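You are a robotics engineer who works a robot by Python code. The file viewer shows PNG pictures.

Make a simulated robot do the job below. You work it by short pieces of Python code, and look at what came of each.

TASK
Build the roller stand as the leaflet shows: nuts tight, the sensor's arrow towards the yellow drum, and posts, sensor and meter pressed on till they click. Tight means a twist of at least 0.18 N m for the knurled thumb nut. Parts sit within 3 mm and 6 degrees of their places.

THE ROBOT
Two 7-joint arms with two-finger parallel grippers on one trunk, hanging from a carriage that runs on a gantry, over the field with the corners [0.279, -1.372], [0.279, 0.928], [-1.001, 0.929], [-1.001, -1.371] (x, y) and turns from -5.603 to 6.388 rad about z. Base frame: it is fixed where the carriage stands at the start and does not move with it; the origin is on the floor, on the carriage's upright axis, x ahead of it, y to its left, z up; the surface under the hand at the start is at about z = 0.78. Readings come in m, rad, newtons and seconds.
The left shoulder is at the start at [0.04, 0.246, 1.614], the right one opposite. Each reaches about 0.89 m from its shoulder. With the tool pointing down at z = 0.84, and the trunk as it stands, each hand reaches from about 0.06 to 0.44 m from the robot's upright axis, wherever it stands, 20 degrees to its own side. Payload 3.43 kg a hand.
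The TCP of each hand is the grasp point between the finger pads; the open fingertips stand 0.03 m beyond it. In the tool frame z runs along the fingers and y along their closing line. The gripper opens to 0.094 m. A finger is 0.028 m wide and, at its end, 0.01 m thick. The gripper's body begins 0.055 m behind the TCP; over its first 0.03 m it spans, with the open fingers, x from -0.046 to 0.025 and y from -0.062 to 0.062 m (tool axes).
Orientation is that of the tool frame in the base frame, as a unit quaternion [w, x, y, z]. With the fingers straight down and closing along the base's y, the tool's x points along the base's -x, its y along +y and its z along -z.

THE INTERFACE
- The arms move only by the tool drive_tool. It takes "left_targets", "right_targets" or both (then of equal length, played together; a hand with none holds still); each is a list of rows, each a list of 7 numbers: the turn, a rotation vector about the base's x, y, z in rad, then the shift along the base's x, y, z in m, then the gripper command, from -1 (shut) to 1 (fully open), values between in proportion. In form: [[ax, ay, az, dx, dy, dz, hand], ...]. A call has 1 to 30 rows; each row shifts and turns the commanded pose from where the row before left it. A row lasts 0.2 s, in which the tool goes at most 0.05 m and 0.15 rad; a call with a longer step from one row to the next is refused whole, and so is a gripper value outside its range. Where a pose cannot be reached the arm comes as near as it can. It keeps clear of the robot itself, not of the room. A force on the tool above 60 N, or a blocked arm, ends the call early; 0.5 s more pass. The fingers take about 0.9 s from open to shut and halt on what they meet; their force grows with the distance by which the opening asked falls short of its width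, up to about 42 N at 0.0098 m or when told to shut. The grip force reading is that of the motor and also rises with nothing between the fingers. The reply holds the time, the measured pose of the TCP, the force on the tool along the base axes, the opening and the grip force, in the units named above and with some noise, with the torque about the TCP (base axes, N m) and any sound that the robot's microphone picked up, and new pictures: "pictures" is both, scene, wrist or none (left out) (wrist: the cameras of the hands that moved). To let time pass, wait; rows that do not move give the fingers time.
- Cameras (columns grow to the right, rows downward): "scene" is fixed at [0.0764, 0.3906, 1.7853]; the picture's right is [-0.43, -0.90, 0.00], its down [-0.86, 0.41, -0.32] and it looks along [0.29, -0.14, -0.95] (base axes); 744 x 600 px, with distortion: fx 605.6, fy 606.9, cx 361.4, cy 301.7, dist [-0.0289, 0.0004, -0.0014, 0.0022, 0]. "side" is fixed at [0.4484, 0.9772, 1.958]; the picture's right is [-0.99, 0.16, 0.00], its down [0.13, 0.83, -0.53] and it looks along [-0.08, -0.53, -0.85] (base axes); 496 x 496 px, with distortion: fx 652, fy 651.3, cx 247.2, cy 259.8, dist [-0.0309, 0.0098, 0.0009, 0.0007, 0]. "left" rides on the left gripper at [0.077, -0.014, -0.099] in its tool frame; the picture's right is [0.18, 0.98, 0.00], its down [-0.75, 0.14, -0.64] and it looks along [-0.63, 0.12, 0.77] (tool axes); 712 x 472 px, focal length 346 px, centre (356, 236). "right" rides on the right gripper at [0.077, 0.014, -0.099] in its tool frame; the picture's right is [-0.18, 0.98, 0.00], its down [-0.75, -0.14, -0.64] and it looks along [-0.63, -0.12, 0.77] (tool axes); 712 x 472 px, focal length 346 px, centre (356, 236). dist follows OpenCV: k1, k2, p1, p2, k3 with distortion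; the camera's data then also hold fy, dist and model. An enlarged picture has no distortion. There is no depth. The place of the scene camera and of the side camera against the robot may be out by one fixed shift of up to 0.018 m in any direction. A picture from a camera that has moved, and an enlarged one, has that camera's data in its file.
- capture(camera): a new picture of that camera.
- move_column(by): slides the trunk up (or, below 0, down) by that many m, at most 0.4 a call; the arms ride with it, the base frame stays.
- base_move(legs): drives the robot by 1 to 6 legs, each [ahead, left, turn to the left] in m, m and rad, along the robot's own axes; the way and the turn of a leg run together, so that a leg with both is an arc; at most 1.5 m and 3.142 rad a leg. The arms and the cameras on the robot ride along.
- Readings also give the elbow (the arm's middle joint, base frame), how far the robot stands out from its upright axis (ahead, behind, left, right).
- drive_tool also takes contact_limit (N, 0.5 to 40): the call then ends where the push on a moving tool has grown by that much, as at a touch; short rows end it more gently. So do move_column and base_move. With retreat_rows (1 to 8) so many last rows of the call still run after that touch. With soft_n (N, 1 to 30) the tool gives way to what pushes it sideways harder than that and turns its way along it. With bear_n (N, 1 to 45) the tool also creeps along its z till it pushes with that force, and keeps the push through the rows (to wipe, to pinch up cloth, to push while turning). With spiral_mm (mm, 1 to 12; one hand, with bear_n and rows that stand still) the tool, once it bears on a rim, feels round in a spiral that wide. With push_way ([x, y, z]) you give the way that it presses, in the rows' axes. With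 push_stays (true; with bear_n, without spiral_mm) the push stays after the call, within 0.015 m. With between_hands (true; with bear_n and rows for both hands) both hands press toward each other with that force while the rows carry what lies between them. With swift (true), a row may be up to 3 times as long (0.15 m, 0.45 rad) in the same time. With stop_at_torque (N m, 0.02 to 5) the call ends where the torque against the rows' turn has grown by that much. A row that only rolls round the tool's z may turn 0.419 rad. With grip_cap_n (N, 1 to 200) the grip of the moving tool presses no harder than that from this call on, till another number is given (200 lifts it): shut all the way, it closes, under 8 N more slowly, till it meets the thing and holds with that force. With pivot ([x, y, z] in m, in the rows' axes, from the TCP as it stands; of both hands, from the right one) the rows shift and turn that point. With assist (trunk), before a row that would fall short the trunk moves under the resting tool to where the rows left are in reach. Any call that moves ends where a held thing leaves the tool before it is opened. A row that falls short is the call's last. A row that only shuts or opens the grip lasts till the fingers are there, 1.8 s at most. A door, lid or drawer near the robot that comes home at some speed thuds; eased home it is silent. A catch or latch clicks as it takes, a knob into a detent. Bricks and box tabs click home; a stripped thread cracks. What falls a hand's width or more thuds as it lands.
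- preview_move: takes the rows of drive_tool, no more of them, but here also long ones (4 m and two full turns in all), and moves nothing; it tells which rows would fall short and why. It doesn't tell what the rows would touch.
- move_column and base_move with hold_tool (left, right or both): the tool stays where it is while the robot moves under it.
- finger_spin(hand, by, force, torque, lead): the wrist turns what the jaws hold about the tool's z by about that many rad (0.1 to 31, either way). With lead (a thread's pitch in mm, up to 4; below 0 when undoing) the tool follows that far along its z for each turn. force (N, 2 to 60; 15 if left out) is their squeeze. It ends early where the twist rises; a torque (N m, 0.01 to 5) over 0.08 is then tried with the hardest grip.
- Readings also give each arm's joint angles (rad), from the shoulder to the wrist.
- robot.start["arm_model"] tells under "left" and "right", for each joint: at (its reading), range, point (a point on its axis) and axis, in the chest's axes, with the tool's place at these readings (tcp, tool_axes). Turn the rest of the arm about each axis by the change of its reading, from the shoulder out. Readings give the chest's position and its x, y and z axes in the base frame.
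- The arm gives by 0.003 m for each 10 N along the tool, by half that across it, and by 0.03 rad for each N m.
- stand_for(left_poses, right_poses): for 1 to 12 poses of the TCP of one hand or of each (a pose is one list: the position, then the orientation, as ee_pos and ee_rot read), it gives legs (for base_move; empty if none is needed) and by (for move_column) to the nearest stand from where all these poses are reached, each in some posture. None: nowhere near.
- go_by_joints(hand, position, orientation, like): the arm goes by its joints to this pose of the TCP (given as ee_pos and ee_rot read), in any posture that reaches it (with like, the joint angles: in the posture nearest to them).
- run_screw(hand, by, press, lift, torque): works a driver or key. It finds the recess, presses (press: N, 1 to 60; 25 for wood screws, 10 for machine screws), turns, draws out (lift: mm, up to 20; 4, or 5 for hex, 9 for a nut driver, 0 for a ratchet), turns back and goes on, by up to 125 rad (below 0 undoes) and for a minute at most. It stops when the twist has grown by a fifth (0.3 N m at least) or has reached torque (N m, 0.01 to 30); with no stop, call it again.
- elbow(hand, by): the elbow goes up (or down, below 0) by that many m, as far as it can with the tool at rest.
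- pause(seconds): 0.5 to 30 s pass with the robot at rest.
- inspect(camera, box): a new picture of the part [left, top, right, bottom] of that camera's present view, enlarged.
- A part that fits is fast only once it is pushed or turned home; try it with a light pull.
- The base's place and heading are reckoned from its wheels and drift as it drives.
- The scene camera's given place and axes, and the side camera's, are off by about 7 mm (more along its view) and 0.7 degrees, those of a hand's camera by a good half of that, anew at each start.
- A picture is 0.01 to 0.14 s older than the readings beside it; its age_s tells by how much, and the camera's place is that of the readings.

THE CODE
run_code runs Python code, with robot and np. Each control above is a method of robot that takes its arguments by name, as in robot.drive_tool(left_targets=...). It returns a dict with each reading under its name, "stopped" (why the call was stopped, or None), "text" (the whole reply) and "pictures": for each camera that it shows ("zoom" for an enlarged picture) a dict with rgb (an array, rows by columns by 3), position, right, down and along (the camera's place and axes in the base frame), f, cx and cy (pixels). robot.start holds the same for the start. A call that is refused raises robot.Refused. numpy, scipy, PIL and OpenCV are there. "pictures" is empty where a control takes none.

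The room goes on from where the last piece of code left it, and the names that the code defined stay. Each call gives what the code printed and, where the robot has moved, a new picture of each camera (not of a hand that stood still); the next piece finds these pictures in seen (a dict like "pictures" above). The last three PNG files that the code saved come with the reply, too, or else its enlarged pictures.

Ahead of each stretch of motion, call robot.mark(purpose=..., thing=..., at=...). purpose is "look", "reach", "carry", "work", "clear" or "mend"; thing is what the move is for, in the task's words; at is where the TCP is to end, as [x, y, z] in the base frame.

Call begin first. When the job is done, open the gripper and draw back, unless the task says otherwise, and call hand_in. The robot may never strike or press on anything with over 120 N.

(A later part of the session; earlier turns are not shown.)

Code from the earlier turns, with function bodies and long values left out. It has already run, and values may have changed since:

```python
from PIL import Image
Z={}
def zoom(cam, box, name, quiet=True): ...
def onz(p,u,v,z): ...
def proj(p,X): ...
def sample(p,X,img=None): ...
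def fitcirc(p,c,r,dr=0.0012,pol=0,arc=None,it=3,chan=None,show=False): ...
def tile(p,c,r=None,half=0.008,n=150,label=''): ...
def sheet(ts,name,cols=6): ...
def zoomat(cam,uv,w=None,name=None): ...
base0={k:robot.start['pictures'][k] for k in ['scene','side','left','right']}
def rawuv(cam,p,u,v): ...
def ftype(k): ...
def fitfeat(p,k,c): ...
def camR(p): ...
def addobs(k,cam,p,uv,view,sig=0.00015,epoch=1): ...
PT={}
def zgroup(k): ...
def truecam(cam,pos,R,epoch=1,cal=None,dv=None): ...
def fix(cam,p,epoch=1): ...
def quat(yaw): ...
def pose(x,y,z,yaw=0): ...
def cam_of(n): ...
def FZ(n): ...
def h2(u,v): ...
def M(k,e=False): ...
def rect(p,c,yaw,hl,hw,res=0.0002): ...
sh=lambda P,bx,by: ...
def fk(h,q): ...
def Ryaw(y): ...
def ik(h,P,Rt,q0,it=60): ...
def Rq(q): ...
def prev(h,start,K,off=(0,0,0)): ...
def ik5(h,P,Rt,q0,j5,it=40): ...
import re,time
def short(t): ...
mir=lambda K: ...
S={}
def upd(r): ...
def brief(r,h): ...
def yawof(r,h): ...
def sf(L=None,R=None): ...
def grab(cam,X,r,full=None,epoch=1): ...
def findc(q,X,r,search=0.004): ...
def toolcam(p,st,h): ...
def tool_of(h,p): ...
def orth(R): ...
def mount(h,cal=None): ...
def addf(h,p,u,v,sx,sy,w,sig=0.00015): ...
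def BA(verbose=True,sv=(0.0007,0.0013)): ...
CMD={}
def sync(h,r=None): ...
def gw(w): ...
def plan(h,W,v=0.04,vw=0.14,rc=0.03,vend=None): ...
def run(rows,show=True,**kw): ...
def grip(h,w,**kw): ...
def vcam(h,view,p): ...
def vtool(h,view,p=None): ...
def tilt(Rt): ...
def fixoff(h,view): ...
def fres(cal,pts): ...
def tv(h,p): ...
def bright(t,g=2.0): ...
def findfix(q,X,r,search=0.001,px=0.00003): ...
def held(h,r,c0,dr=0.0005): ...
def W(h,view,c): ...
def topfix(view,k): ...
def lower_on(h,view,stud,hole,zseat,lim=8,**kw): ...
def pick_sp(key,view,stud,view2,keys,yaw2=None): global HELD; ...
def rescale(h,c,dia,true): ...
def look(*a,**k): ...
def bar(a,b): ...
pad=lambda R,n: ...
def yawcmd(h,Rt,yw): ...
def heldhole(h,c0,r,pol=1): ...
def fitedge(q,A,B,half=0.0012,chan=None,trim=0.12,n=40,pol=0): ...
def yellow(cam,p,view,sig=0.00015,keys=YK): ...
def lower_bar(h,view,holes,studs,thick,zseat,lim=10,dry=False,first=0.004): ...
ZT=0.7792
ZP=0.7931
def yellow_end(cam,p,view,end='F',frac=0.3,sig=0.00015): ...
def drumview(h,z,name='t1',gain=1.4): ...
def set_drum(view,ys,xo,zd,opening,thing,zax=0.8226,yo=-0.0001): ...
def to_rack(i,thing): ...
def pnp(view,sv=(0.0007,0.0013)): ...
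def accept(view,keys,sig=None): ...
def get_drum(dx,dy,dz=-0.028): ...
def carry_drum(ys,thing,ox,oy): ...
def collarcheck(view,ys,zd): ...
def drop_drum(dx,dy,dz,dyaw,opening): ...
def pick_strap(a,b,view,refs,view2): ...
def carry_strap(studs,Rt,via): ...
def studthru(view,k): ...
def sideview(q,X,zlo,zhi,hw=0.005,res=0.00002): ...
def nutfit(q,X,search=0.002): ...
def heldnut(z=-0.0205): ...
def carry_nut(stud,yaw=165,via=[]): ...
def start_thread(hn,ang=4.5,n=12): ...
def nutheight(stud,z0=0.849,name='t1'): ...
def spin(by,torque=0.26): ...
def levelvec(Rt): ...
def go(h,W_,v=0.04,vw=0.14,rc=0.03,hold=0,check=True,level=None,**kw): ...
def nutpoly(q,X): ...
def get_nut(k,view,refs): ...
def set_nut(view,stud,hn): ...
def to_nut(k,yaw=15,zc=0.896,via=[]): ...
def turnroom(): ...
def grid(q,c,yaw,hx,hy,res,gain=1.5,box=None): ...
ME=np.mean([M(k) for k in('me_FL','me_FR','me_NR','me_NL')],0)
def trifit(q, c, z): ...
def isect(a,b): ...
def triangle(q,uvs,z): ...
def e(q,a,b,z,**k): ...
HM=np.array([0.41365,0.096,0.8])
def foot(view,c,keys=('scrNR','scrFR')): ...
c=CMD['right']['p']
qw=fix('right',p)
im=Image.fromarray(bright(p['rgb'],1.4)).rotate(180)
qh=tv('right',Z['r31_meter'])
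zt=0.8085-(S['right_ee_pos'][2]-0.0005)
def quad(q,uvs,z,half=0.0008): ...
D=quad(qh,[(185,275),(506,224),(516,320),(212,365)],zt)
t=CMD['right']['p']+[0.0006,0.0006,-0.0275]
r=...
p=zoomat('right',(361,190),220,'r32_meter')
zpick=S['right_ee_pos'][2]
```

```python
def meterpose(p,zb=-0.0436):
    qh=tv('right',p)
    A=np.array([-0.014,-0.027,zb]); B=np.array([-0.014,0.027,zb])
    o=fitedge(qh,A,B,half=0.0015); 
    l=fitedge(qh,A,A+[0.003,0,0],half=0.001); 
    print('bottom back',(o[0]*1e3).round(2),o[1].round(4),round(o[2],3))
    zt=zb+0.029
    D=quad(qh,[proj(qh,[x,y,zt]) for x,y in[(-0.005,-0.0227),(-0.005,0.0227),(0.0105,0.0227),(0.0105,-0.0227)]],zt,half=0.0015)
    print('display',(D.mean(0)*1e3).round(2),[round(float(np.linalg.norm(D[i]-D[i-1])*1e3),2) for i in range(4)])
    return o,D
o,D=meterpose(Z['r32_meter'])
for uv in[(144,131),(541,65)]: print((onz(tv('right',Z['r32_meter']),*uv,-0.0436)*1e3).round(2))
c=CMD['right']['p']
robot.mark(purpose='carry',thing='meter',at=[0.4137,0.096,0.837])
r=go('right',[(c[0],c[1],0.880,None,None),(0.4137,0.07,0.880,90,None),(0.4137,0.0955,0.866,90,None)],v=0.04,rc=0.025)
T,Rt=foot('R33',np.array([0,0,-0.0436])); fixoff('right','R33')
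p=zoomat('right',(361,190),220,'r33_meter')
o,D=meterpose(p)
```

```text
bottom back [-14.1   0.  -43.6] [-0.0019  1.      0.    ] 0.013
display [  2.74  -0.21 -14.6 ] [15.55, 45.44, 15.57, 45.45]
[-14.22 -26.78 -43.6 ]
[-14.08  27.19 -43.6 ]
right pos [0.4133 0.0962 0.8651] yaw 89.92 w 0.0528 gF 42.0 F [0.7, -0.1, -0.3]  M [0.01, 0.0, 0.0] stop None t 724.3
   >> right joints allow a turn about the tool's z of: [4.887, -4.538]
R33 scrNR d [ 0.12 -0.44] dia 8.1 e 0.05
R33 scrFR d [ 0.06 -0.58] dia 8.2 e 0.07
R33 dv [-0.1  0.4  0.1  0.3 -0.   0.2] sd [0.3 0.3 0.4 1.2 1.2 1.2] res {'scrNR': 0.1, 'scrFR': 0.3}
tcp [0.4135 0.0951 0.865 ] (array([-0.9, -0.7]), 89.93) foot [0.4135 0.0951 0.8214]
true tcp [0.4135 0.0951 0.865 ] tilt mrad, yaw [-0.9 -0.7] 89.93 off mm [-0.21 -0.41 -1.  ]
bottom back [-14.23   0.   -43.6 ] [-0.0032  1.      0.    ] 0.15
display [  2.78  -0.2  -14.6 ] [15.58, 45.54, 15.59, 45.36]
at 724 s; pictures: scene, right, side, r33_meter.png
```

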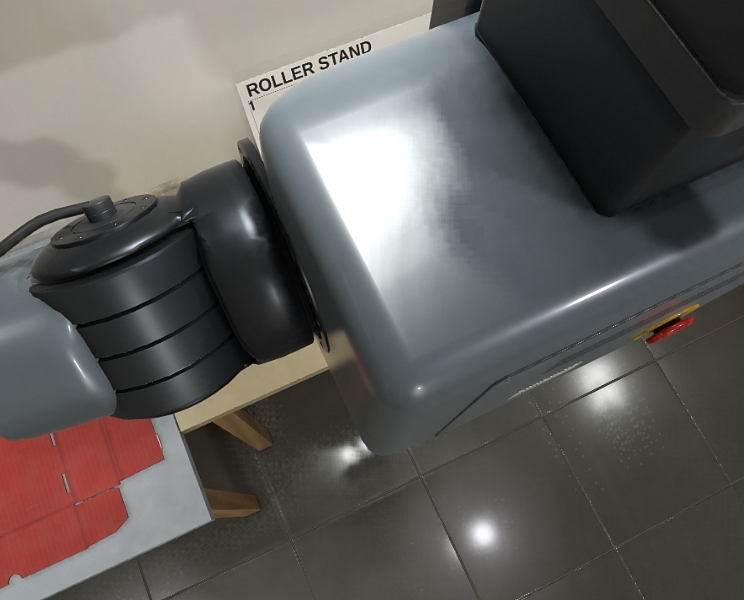

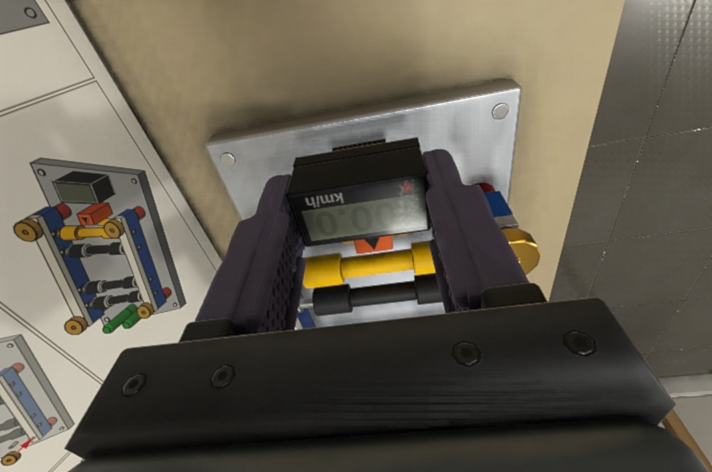

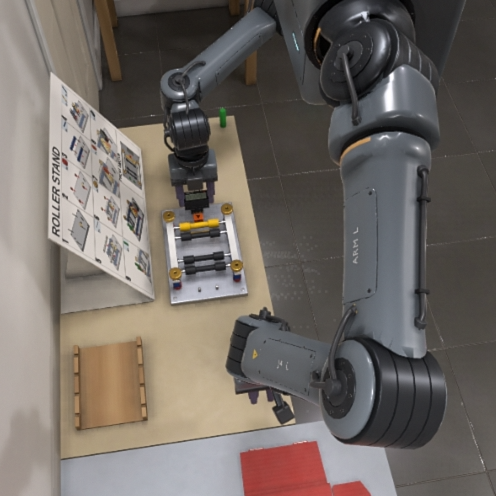

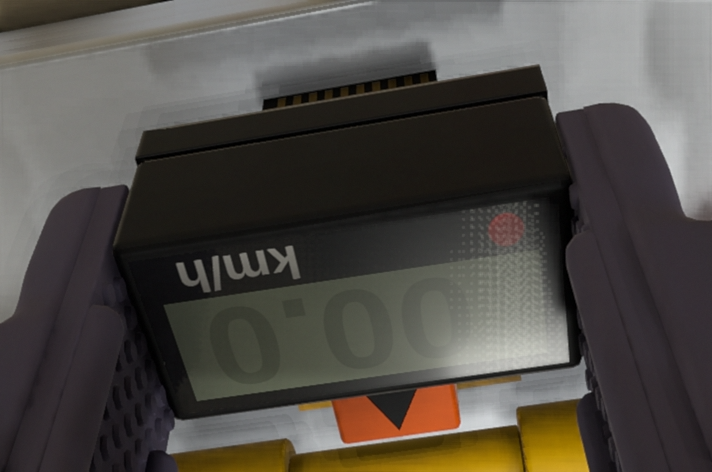

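```python
q=vcam('right','R33',Z['r33_meter'])
o=e(q,(266,99),(433,71),ZP,half=0.0006); print('socket foot edge',(o[0]*1e3).round(2),o[1].round(4))
for uv in[(263,99.5),(436,70.5)]: print((onz(q,*uv,ZP)*1e3).round(2))
cM=np.array([-0.0001,0.0002,-0.0436])
d=HM+[0,0,0.003]-W('right','R33',cM); print(d*1e3)
t=CMD['right']['p']+d
r=go('right',[(*t,yawcmd('right',Rt,89.95),None)],v=0.01)
T,Rt=foot('R34',cM)
```

```text
socket foot edge [413.79  91.87 793.1 ] [-1.    -0.002  0.   ]
[427.81  91.97 793.1 ]
[399.78  92.09 793.1 ]
[  0.3766   1.0163 -18.4001]
right pos [0.4147 0.0968 0.8478] yaw 89.84 w 0.0528 gF 42.0 F [-0.8, 0.5, 0.4]  M [0.03, -0.03, 0.01] stop None t 725.0
   >> right joints allow a turn about the tool's z of: [4.363, -4.538]
R34 scrNR d [-0.14  0.19] dia 8.1 e 0.07
R34 scrFR d [ 0.14 -0.01] dia 8.2 e 0.07
R34 dv [ 0.   0.  -0.2 -0.  -0.1  0.3] sd [0.3 0.3 0.4 1.2 1.2 1.2] res {'scrNR': 0.3, 'scrFR': 0.3}
tcp [0.4138 0.0967 0.8477] (array([ 0.2, -1. ]), 89.85) foot [0.4136 0.0965 0.8041]
at 725 s; pictures: scene, right, side, 980_zoom.png, 981_zoom.png
```

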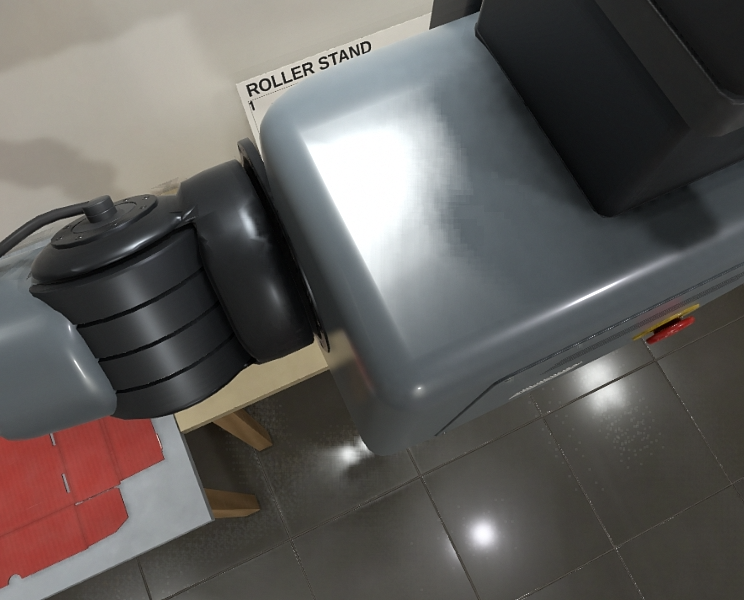

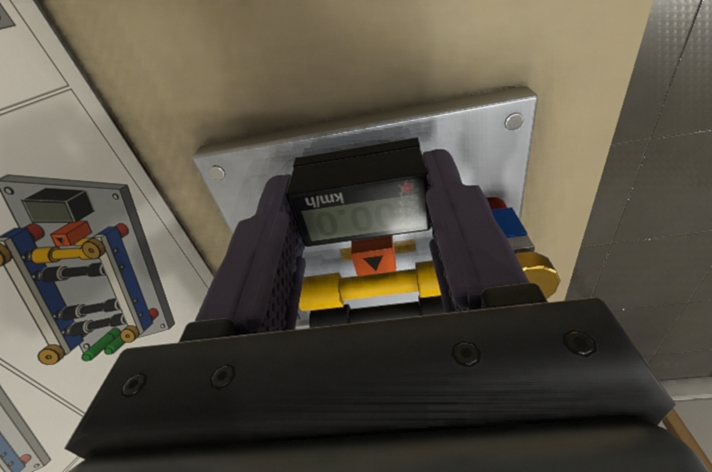

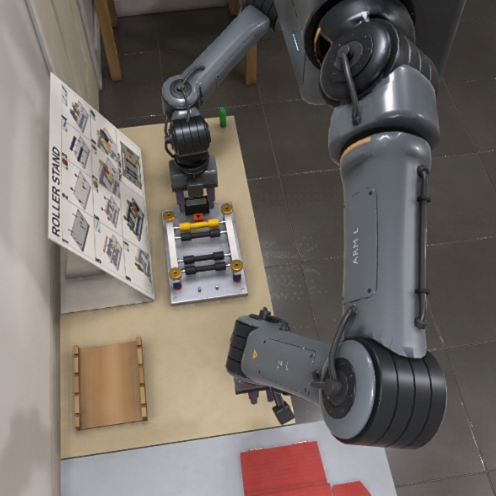

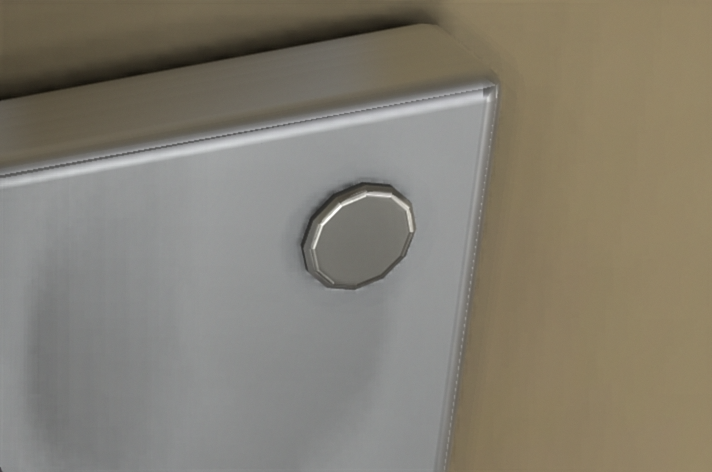

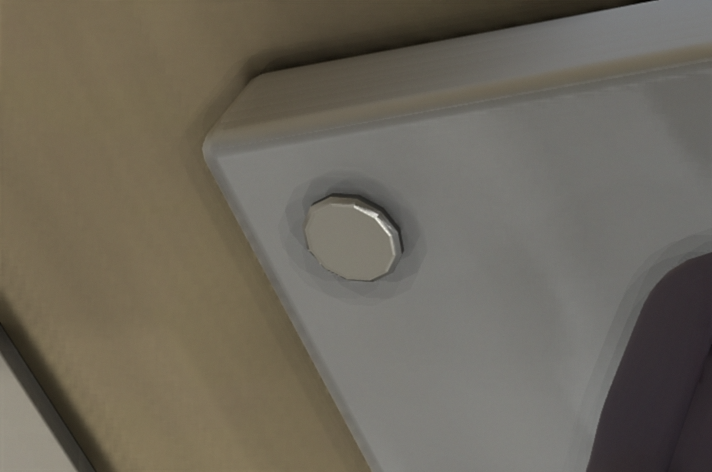

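```python
robot.mark(purpose='work',thing='meter',at=[0.4137,0.096,0.837])
rows=[[0,0,0,0.0001,-0.0005,-0.002,-1]]+[[0,0,0,0,0,-0.0012,-1] for _ in range(13)]
r=run({'right':rows},contact_limit=12)
T,Rt=foot('R35',cM)
print('TCP over the plate',S['right_ee_pos'][2]-ZP,'over the table',zpick-ZT)
p=zoomat('right',(361,190),220,'t2'); o,D=meterpose(p)
```

```text
right pos [0.4135 0.0963 0.8373] yaw 89.84 w 0.0528 gF 42.2 F [-0.6, -1.6, 1.2]  M [0.01, -0.04, 0.06] stop stopped in row 12 (right hand): the force on the tool changed by as much as was asked; the commanded pose now lies on the row's line, as far along as the tool got t 727.9
   >> right joints allow a turn about the tool's z of: [4.014, -4.538] | heard: snap | stopped in row 12 (right hand): the force on the tool changed by as much as was asked; the commanded pose now lies on the row's line, as far along as the tool got
R35 scrNR d [0.63 0.95] dia 8.2 e 0.06
R35 scrFR d [1.36 0.78] dia 8.4 e 0.09
R35 dv [-0.8 -0.5 -0.6 -0.4  0.4  0.5] sd [0.3 0.3 0.3 1.3 1.2 1.2] res {'scrNR': 0.4, 'scrFR': 0.4}
tcp [0.4137 0.0962 0.8371] (array([ 0.8, -1.7]), 89.97) foot [0.4136 0.096  0.7935]
TCP over the plate 0.04420000000000002 over the table 0.04379999999999995
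bottom back [-14.14   0.   -43.6 ] [-0.0032  1.      0.    ] 0.055
display [  2.78  -0.21 -14.6 ] [15.58, 45.49, 15.58, 45.38]
at 728 s; pictures: scene, right, side, t2.png
```

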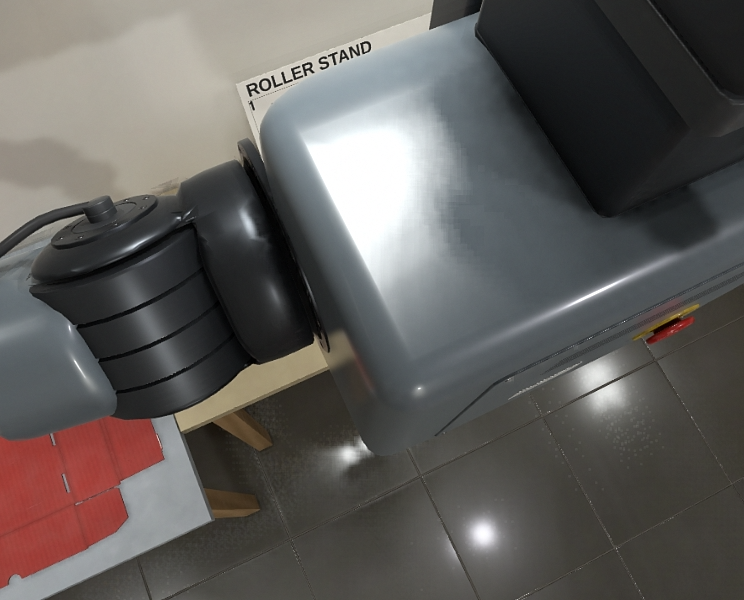

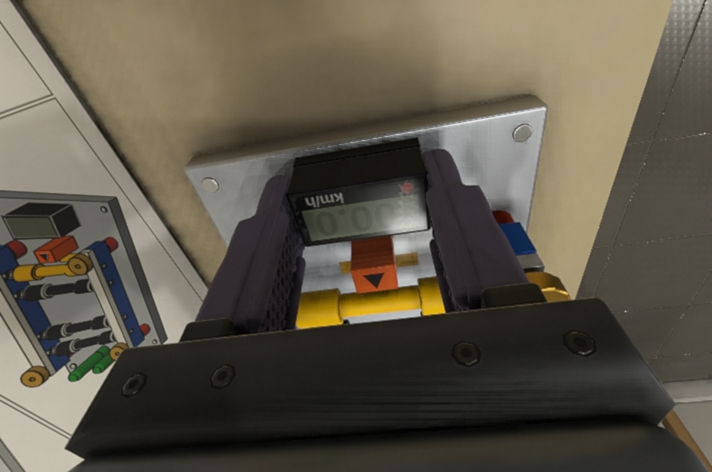

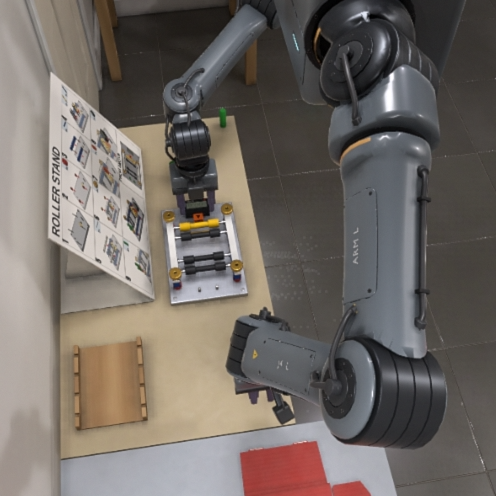

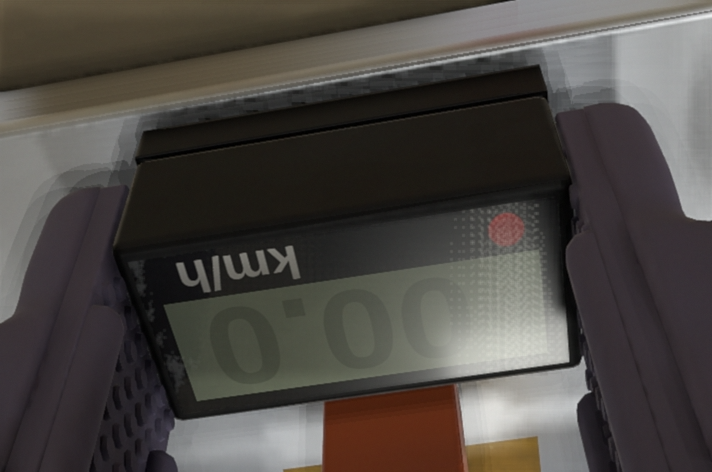

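```python
r=run({'right':[[0,0,0,0,0,0.0006,-1] for _ in range(5)]},contact_limit=3.5)
T,Rt=foot('R36',cM)
c=CMD['right']
for tgt in [(0.4313,0.2984,0.86),(0.3952,0.2984,0.86)]:
    rows=[[0,0,0,0,0,0.08,-1],[0,0,-float(c['yaw']),tgt[0]-c['p'][0],tgt[1]-c['p'][1],0,-1],[0,0,0,0,0,tgt[2]-c['p'][2]-0.08,-1]]
    print(robot.preview_move(right_targets=[[float(x) for x in a] for a in rows])['text'])
p=zoomat('side',proj(fix('side',base0['side']),[0.4137,0.298,0.80]),60,'t2')
```

```text
right pos [0.4135 0.0963 0.8373] yaw 89.84 w 0.0528 gF 42.2 F [-0.8, 0.0, 0.5]  M [0.0, -0.05, 0.03] stop stopped in row 3 (right hand): the force on the tool changed by as much as was asked; the commanded pose now lies on the row's line, as far along as the tool got t 729.0
   >> right joints allow a turn about the tool's z of: [4.014, -4.538] | stopped in row 3 (right hand): the force on the tool changed by as much as was asked; the commanded pose now lies on the row's line, as far along as the tool got
R36 scrNR d [0.68 0.94] dia 8.2 e 0.06
R36 scrFR d [1.42 0.78] dia 8.4 e 0.09
R36 dv [-0.8 -0.5 -0.6 -0.4  0.4  0.4] sd [0.3 0.3 0.3 1.3 1.2 1.2] res {'scrNR': 0.4, 'scrFR': 0.4}
tcp [0.4137 0.0962 0.8371] (array([ 0.9, -1.8]), 89.95) foot [0.4136 0.096  0.7935]
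every row is in reach
every row is in reach
at 729 s; pictures: scene, side, t2.png
```

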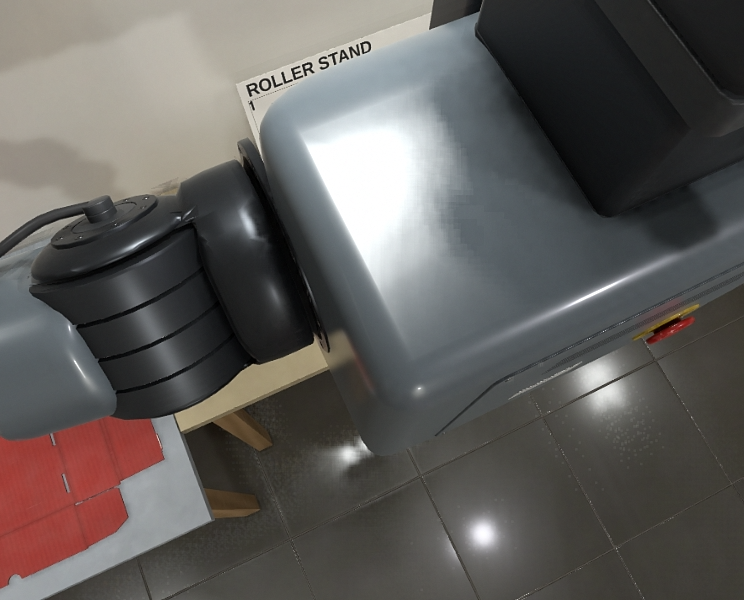

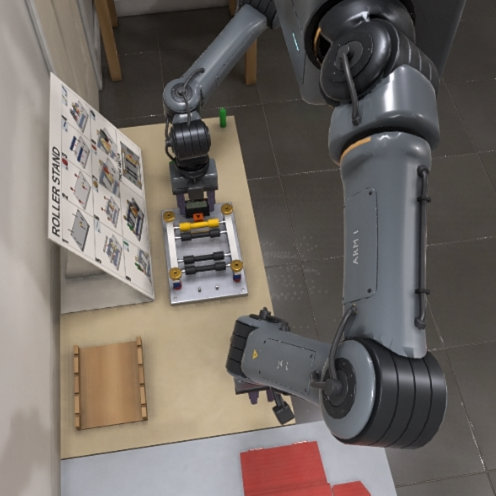

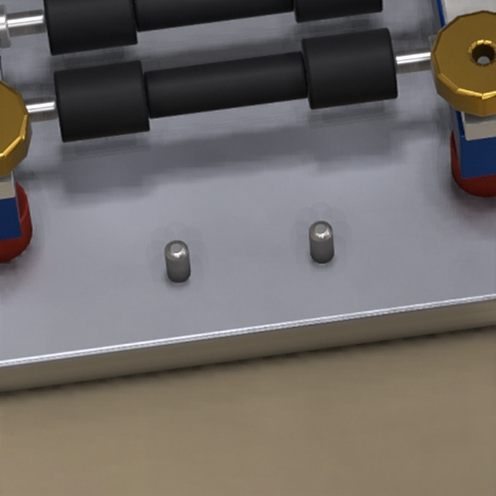

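```python
robot.mark(purpose='clear',thing='meter',at=[0.4137,0.096,0.88])
r=grip('right',0.062)
c=CMD['right']['p']; P1=M('post1')
robot.mark(purpose='reach',thing='post',at=[float(P1[0]),float(P1[1]),0.872])
r=go('right',[(c[0],c[1],0.880,None,None),(P1[0]-0.004,P1[1]+0.012,0.884,60,0.030),(P1[0],P1[1],0.872,58,0.030)],v=0.035,rc=0.02)
time.sleep(0.5)
p=zoomat('right',(361,160),150,'r37_post')
p=zoomat('side',proj(fix('side',base0['side']),[0.4137,0.115,0.81]),70,'t3')
```

```text
right pos [0.4136 0.0962 0.8373] yaw 89.84 w 0.0617 gF 0.1 F [-0.3, -0.3, -0.8] [0.01, 0.3, -0.64] M [0.01, -0.01, 0.02] stop None t 729.7
   >> right joints allow a turn about the tool's z of: [4.014, -4.538]
right pos [ 0.4553 -0.023   0.8723] yaw 58.05 w 0.0296 gF 0.1 F [0.5, -0.1, -0.8]  M [0.0, -0.06, 0.01] stop None t 731.5
   >> right joints allow a turn about the tool's z of: [4.712, -4.189]
at 732 s; pictures: scene, right, side, r37_post.png, t3.png
```

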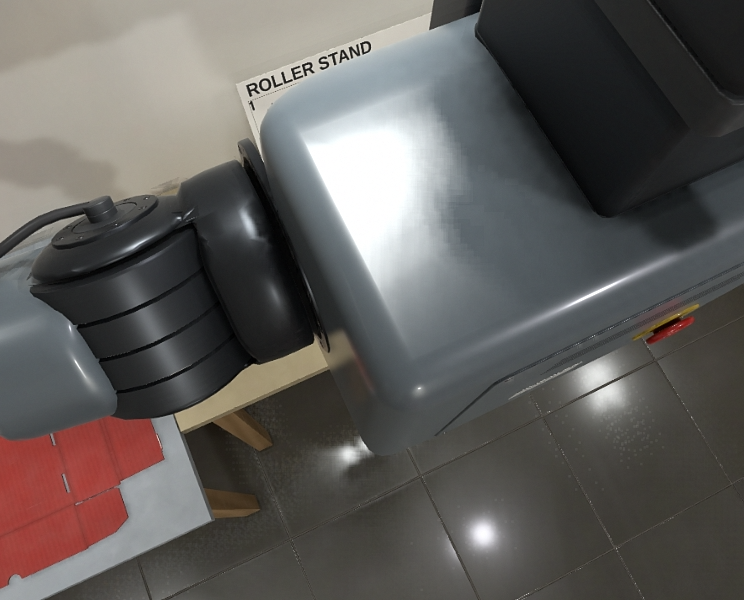

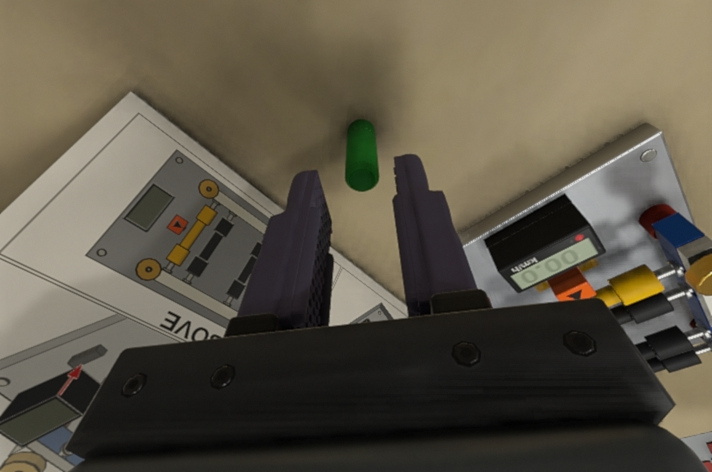

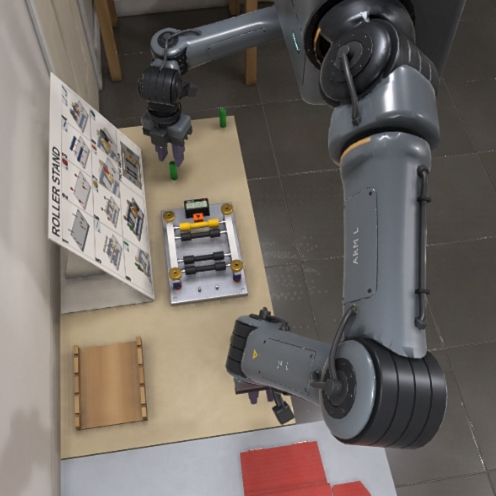

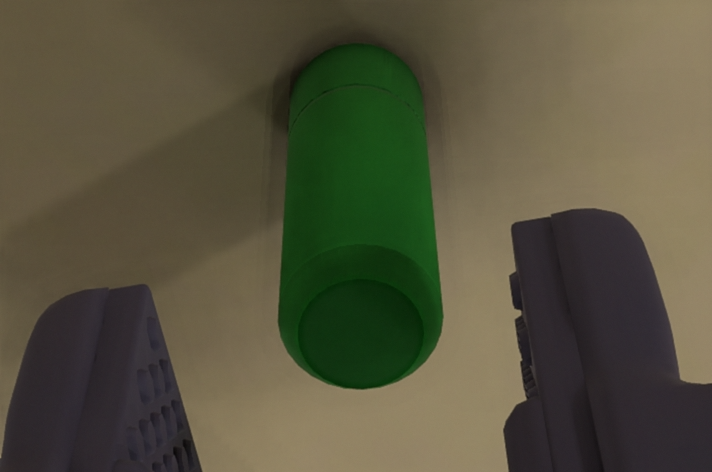

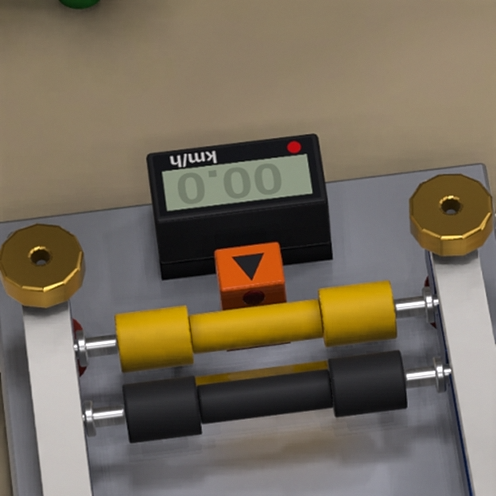

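```python
qh=tv('right',Z['r37_post']); zT=S['right_ee_pos'][2]-0.0004
zb=ZT-zT
cb,rb,eb=fitcirc(qh,[0,0,zb],0.008,dr=0.002,arc=(115,245),chan=(1,-1,0.5),it=4); print('foot',cb*1e3,rb*2e3,eb)
for h_ in(0.050,0.052):
    c0=onz(qh,361,334,zb+h_); ct,rt,et=fitcirc(qh,c0,0.006,dr=0.0008,it=4); print('top',h_,ct*1e3,rt*2e3,et)
sheet([tile(qh,cb,[rb],half=0.012,n=350),tile(qh,ct,[rt],half=0.012,n=350)],'t1',2)
```

```text
foot [  0.2332   0.3959 -92.7   ] 15.963808065982546 0.018819909340655507
top 0.05 [  1.8865   0.2358 -42.7   ] 12.24516462157574 0.021292732800672586
top 0.052 [  0.7249   0.4215 -40.7   ] 12.069465564630452 0.02059714180732957
at 732 s; pictures: t1.png
```

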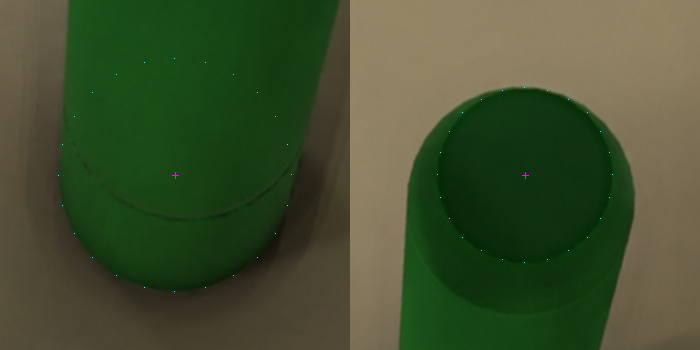

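```python
t=CMD['right']['p']+[-0.0002,0.0004,-0.0297]
robot.mark(purpose='reach',thing='post',at=[float(x) for x in t])
r=go('right',[(*t,None,0.025)],v=0.02,contact_limit=5)
if not r['stopped']:
    r=grip('right',-1,grip_cap_n=40)
time.sleep(0.4)
p=zoomat('right',(361,180),150,'r38_post')
zpick=S['right_ee_pos'][2]
def postpose(p,zb,name='t1'):
    qh=tv('right',p)
    c0=np.array([0,0,zb+0.0528]); c0=findc(qh,c0,0.006,0.002)
    ct,rt,et=fitcirc(qh,c0,0.006,dr=0.0006,it=4); print('top',(ct*1e3).round(2),round(rt*2e3,2),round(et,3))
    cb,rb,eb=fitcirc(qh,[ct[0],ct[1],zb],0.008,dr=0.0015,arc=(125,235),chan=(1,-1,0.5),it=4); print('foot',(cb*1e3).round(2),round(rb*2e3,2),round(eb,3),'near point+8',round((cb[0]-rb+0.008)*1e3,2))
    sheet([tile(qh,cb,[rb],half=0.012,n=300),tile(qh,ct,[rt],half=0.012,n=300)],name,2)
    return ct,rt,cb,rb
postpose(p,ZT-zpick+0.0004)
```

```text
right pos [ 0.455  -0.0228  0.8429] yaw 58.05 w 0.0247 gF 0.0 F [0.8, 0.5, 0.5]  M [-0.02, 0.0, -0.03] stop None t 733.1
   >> right joints allow a turn about the tool's z of: [3.665, -4.712]
right pos [ 0.455  -0.0228  0.8429] yaw 58.05 w 0.0143 gF 41.9 F [0.9, 0.8, -0.1] [0.08, -0.04, 0.19] M [0.03, 0.0, -0.01] stop None t 733.9
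   >> right joints allow a turn about the tool's z of: [3.665, -4.712]
top [ -0.92  -1.88 -10.5 ] 11.12 0.249
foot [  0.41   0.24 -63.3 ] 16.03 0.016 near point+8 0.39
at 734 s; pictures: scene, right, side, r38_post.png, t1.png
```

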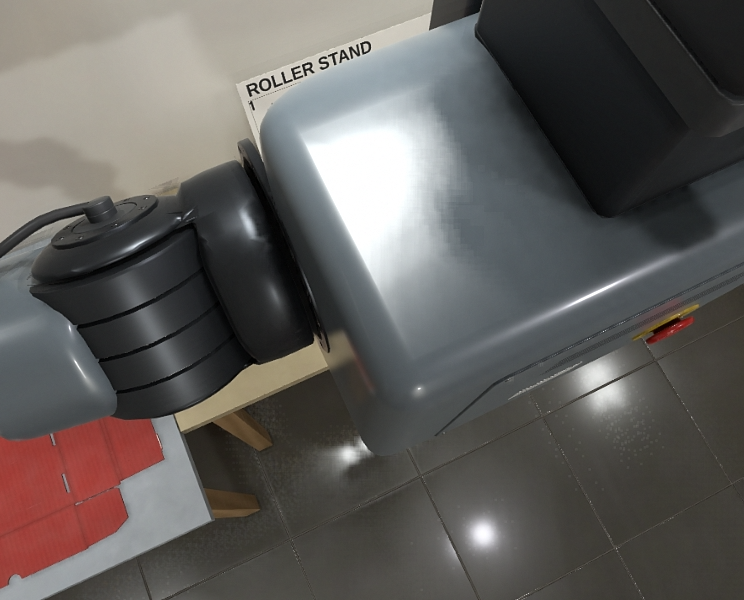

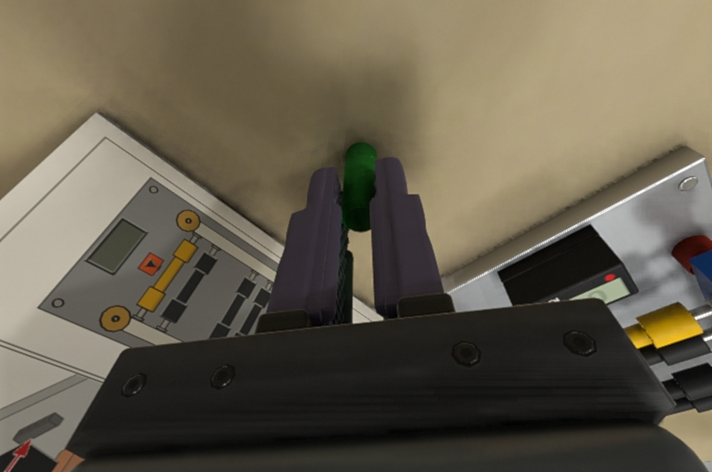

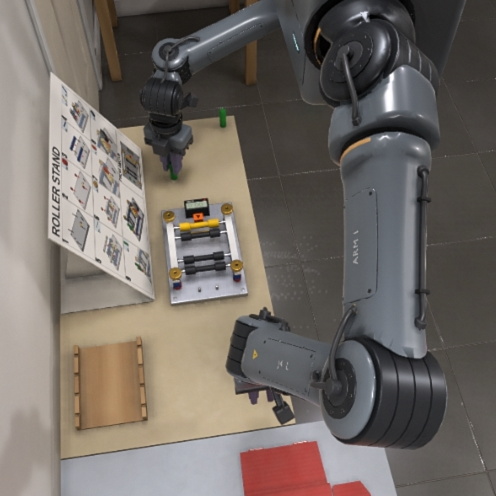

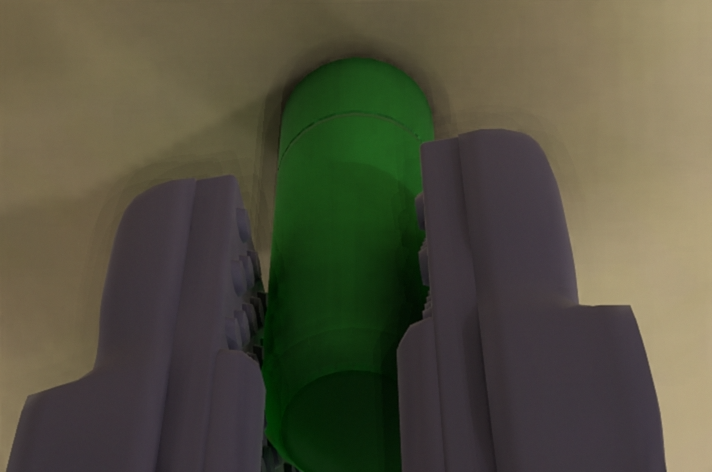

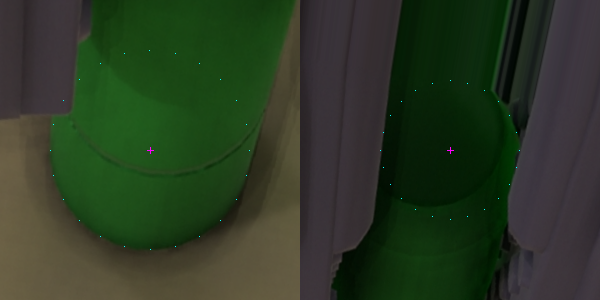

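```python
c=CMD['right']['p']; cP=np.array([0.0004,0.0002,-0.0633]); pin=PT['pinF']
robot.mark(purpose='carry',thing='post',at=[float(pin[0]),float(pin[1]),0.857])
r=go('right',[(c[0],c[1],0.905,None,None),(0.437,0.09,0.925,35,None),(pin[0],pin[1],0.925,0,None),(pin[0],pin[1],0.882,0,None)],v=0.04,rc=0.025)
ts=look('right','R39',['scrNL','scrFL','pinF','pinN','scrNR','scrFR'],ts=[])
sheet(ts,'t3',len(ts))
p=zoomat('right',(361,150),150,'r39_post')
```

```text
right pos [0.4323 0.2992 0.8821] yaw 0.23 w 0.0143 gF 41.6 F [-1.1, 1.0, -0.8]  M [0.02, -0.01, 0.0] stop None t 736.7
   >> right joints allow a turn about the tool's z of: [2.793, -6.283]
R39 scrFL d [-2.81 -3.51] dia 7.1 e 0.26
R39 scrFR d [-0.87  0.6 ] dia 8.8 e 0.17
R39 pinF d [-1.5   0.51] dia 3.0 e 0.00
R39 pinN d [-1.02 -0.33] dia 3.0 e 0.00
at 737 s; pictures: scene, right, side, t3.png, r39_post.png
```

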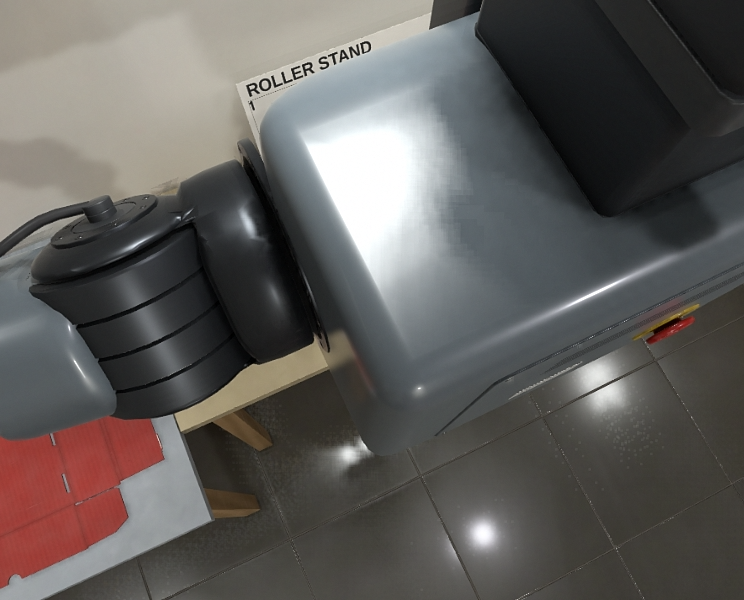

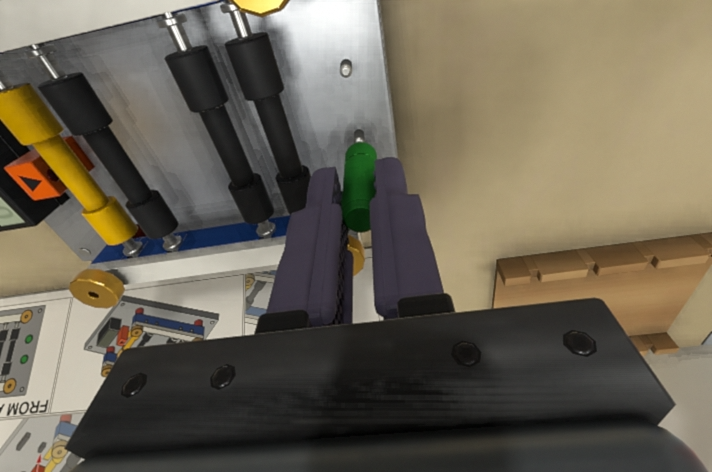

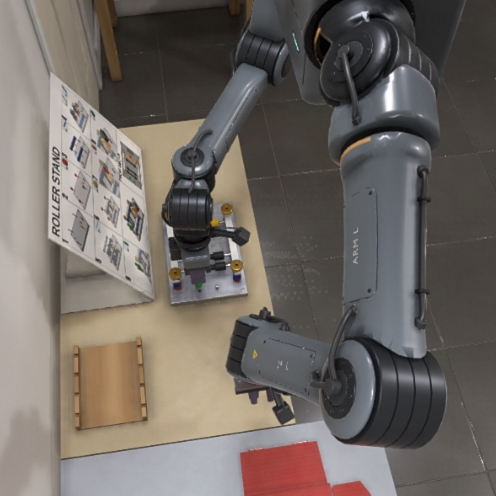

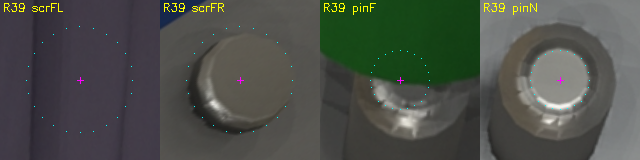

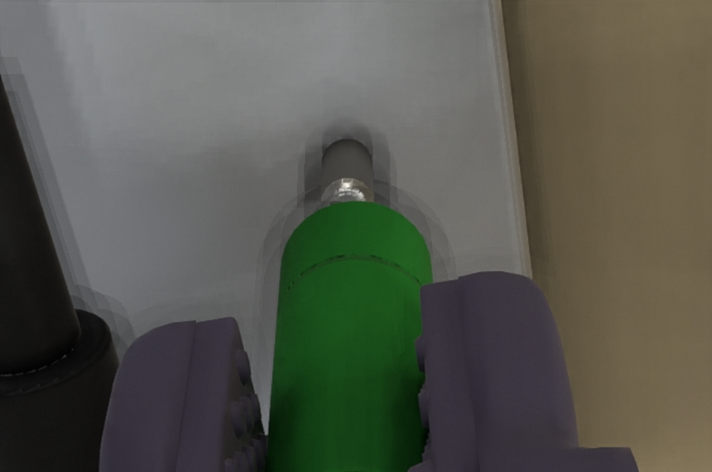

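```python
accept('R39',['pinN','scrFR']); pnp('R39'); T,Rt=fixoff('right','R39')
def pinpost(view,pin,name='t1'):
    p=zoomat('right',(359,150),118); qh=tv('right',p); q=vcam('right',view,p)
    cb,rb,eb=fitcirc(qh,cP,0.008,dr=0.0012,arc=(125,235),chan=(1,-1,0.5),it=4); print('post foot (hand)',(cb*1e3).round(2),round(rb*2e3,2),round(eb,3))
    c=np.array([cb[0]-rb+0.008,cb[1],cP[2]])
    cf,rf,ef=fitcirc(q,[pin[0],pin[1],ZP],0.003,dr=0.001,arc=(110,250),it=4); print('pin foot',(cf*1e3).round(2),round(rf*2e3,2),round(ef,3),'near+3',round((cf[0]-rf+0.003)*1e3,2))
    w=W('right',view,c); print('post foot (world)',(w*1e3).round(2))
    sheet([tile(qh,cb,[rb],half=0.012,n=300),tile(q,cf,[rf],half=0.006,n=300)],name,2)
    return c,w,np.array([cf[0]-rf+0.003,cf[1],ZP])
c_,w,pf=pinpost('R39',PT['pinF'])
```

```text
R39 dv [ 0.7  0.3  0.5 -0.  -0.5 -0.9] sd [0.3 0.3 0.4 1.1 1.2 0.9] res {'pinN': 0.9, 'scrFR': 0.6}
true tcp [0.4318 0.2987 0.8815] tilt mrad, yaw [4.5 2.9] 0.15 off mm [ 0.58  0.41 -0.46]
post foot (hand) [  0.51   0.12 -63.3 ] 16.0 0.016
pin foot [431.23 298.35 793.1 ] 6.01 0.033 near+3 431.22
post foot (world) [432.55 299.   818.25]
at 737 s; pictures: t1.png
```

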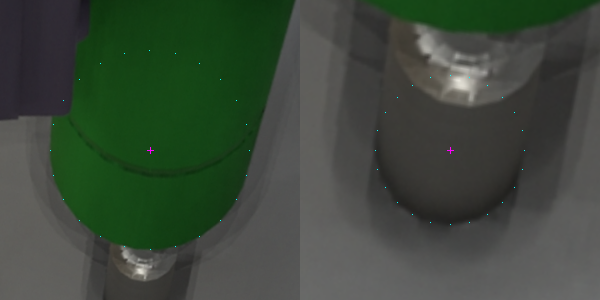

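```python
cP=c_
d=np.array([0.43125,0.29835,0.807])-w; print(d*1e3)
t=CMD['right']['p']+d
r=go('right',[(*t,None,None)],v=0.008)
ts=look('right','R40',['pinN','scrFR'],ts=[]); sheet(ts,'t3',len(ts))
accept('R40',['pinN','scrFR']); pnp('R40'); T,Rt=fixoff('right','R40'); print('foot',W('right','R40',cP))
p=zoomat('right',(359,150),118,'t2')
```

```text
[ -1.3011  -0.6543 -11.245 ]
right pos [0.4304 0.2979 0.8722] yaw 0.34 w 0.0143 gF 42.0 F [0.6, -0.2, -0.3]  M [-0.01, 0.0, -0.01] stop None t 737.6
   >> right joints allow a turn about the tool's z of: [2.618, -6.283]
R40 scrFR d [ 1.72 -0.61] dia 8.0 e 0.10
R40 pinN d [ 1.32 -0.28] dia 3.0 e 0.00
R40 dv [-1.1  0.2 -0.2  0.2  0.7 -0.6] sd [0.3 0.3 0.4 1.2 1.2 0.9] res {'pinN': 0.3, 'scrFR': 0.4}
true tcp [0.4303 0.2981 0.8708] tilt mrad, yaw [5.3 2.4] 0.29 off mm [0.44 0.48 0.  ]
foot [0.4311 0.2984 0.8075]
at 738 s; pictures: scene, right, side, t3.png, t2.png
```

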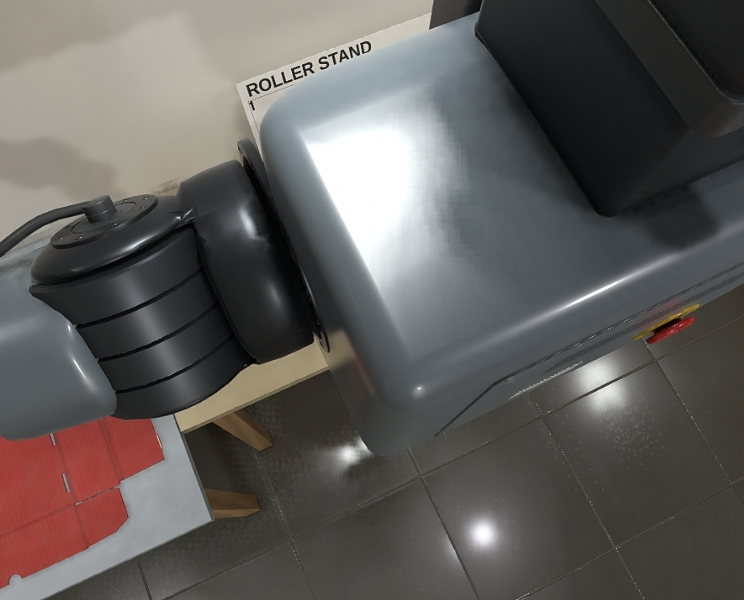

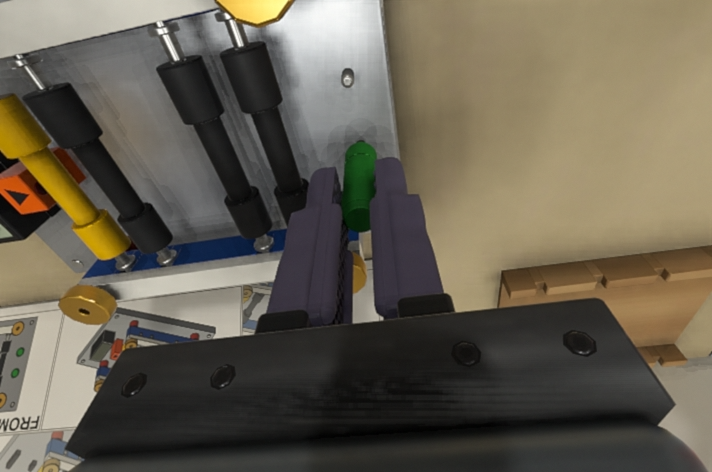

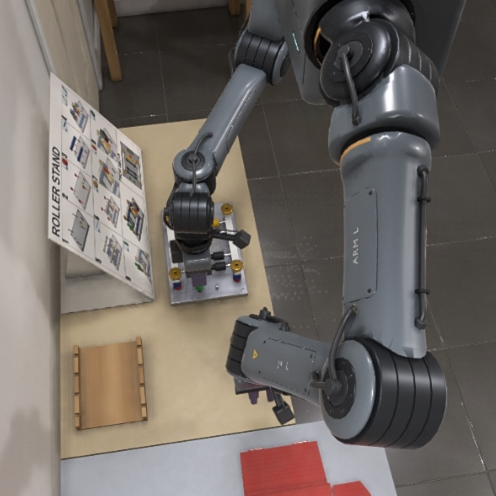

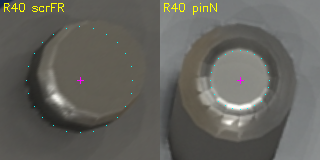

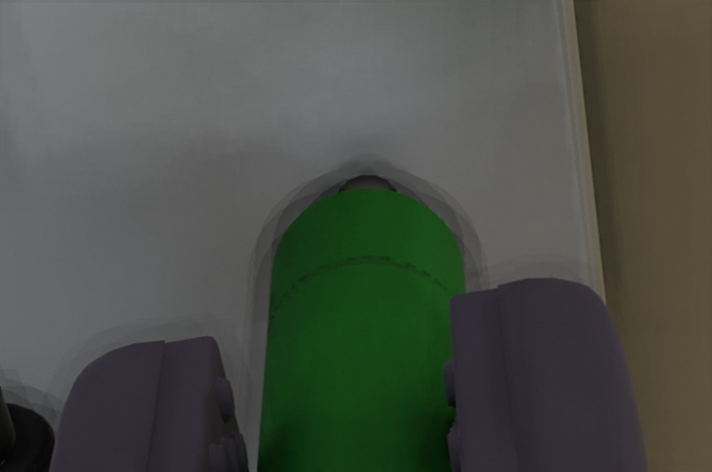

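```python
robot.mark(purpose='work',thing='post',at=[0.431,0.298,0.857])
rows=[[0,0,0,0,0,-0.002,-1] for _ in range(5)]+[[0,0,0,0,0,-0.0012,-1] for _ in range(9)]
r=run({'right':rows},contact_limit=12)
print('TCP over the plate',S['right_ee_pos'][2]-ZP,'over the table',zpick-ZT)
T,Rt=foot('R41',cP,keys=('pinN',))
p=zoomat('right',(359,170),150,'t2')
cb,rb,eb=fitcirc(tv('right',p),cP,0.008,dr=0.0012,arc=(125,235),chan=(1,-1,0.5),it=4); print('post foot (hand)',(cb*1e3).round(2),round(rb*2e3,2),round(eb,3))
```

```text
right pos [0.4315 0.2992 0.8556] yaw 0.34 w 0.0142 gF 42.0 F [2.5, -0.6, -0.2]  M [-0.05, -0.1, 0.03] stop stopped in row 14 (right hand): the force on the tool changed by as much as was asked; the commanded pose now lies on the row's line, as far along as the tool got t 740.8
   >> right joints allow a turn about the tool's z of: [2.269, -6.283] | heard: snap | stopped in row 14 (right hand): the force on the tool changed by as much as was asked; the commanded pose now lies on the row's line, as far along as the tool got
TCP over the plate 0.0625 over the table 0.06369999999999998
R41 pinN d [ 0.15 -0.03] dia 3.0 e 0.00
R41 dv [-0.1  0.  -0.   0.   0.1 -0. ] sd [0.3 0.3 0.7 1.3 1.3 1.3] res {'pinN': 0.0}
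tcp [0.4312 0.2986 0.8559] (array([ 3.8, -1.3]), 0.36) foot [0.432  0.2986 0.7926]
post foot (hand) [  0.41  -0.12 -63.3 ] 15.96 0.017
at 741 s; pictures: scene, right, side, t2.png
```

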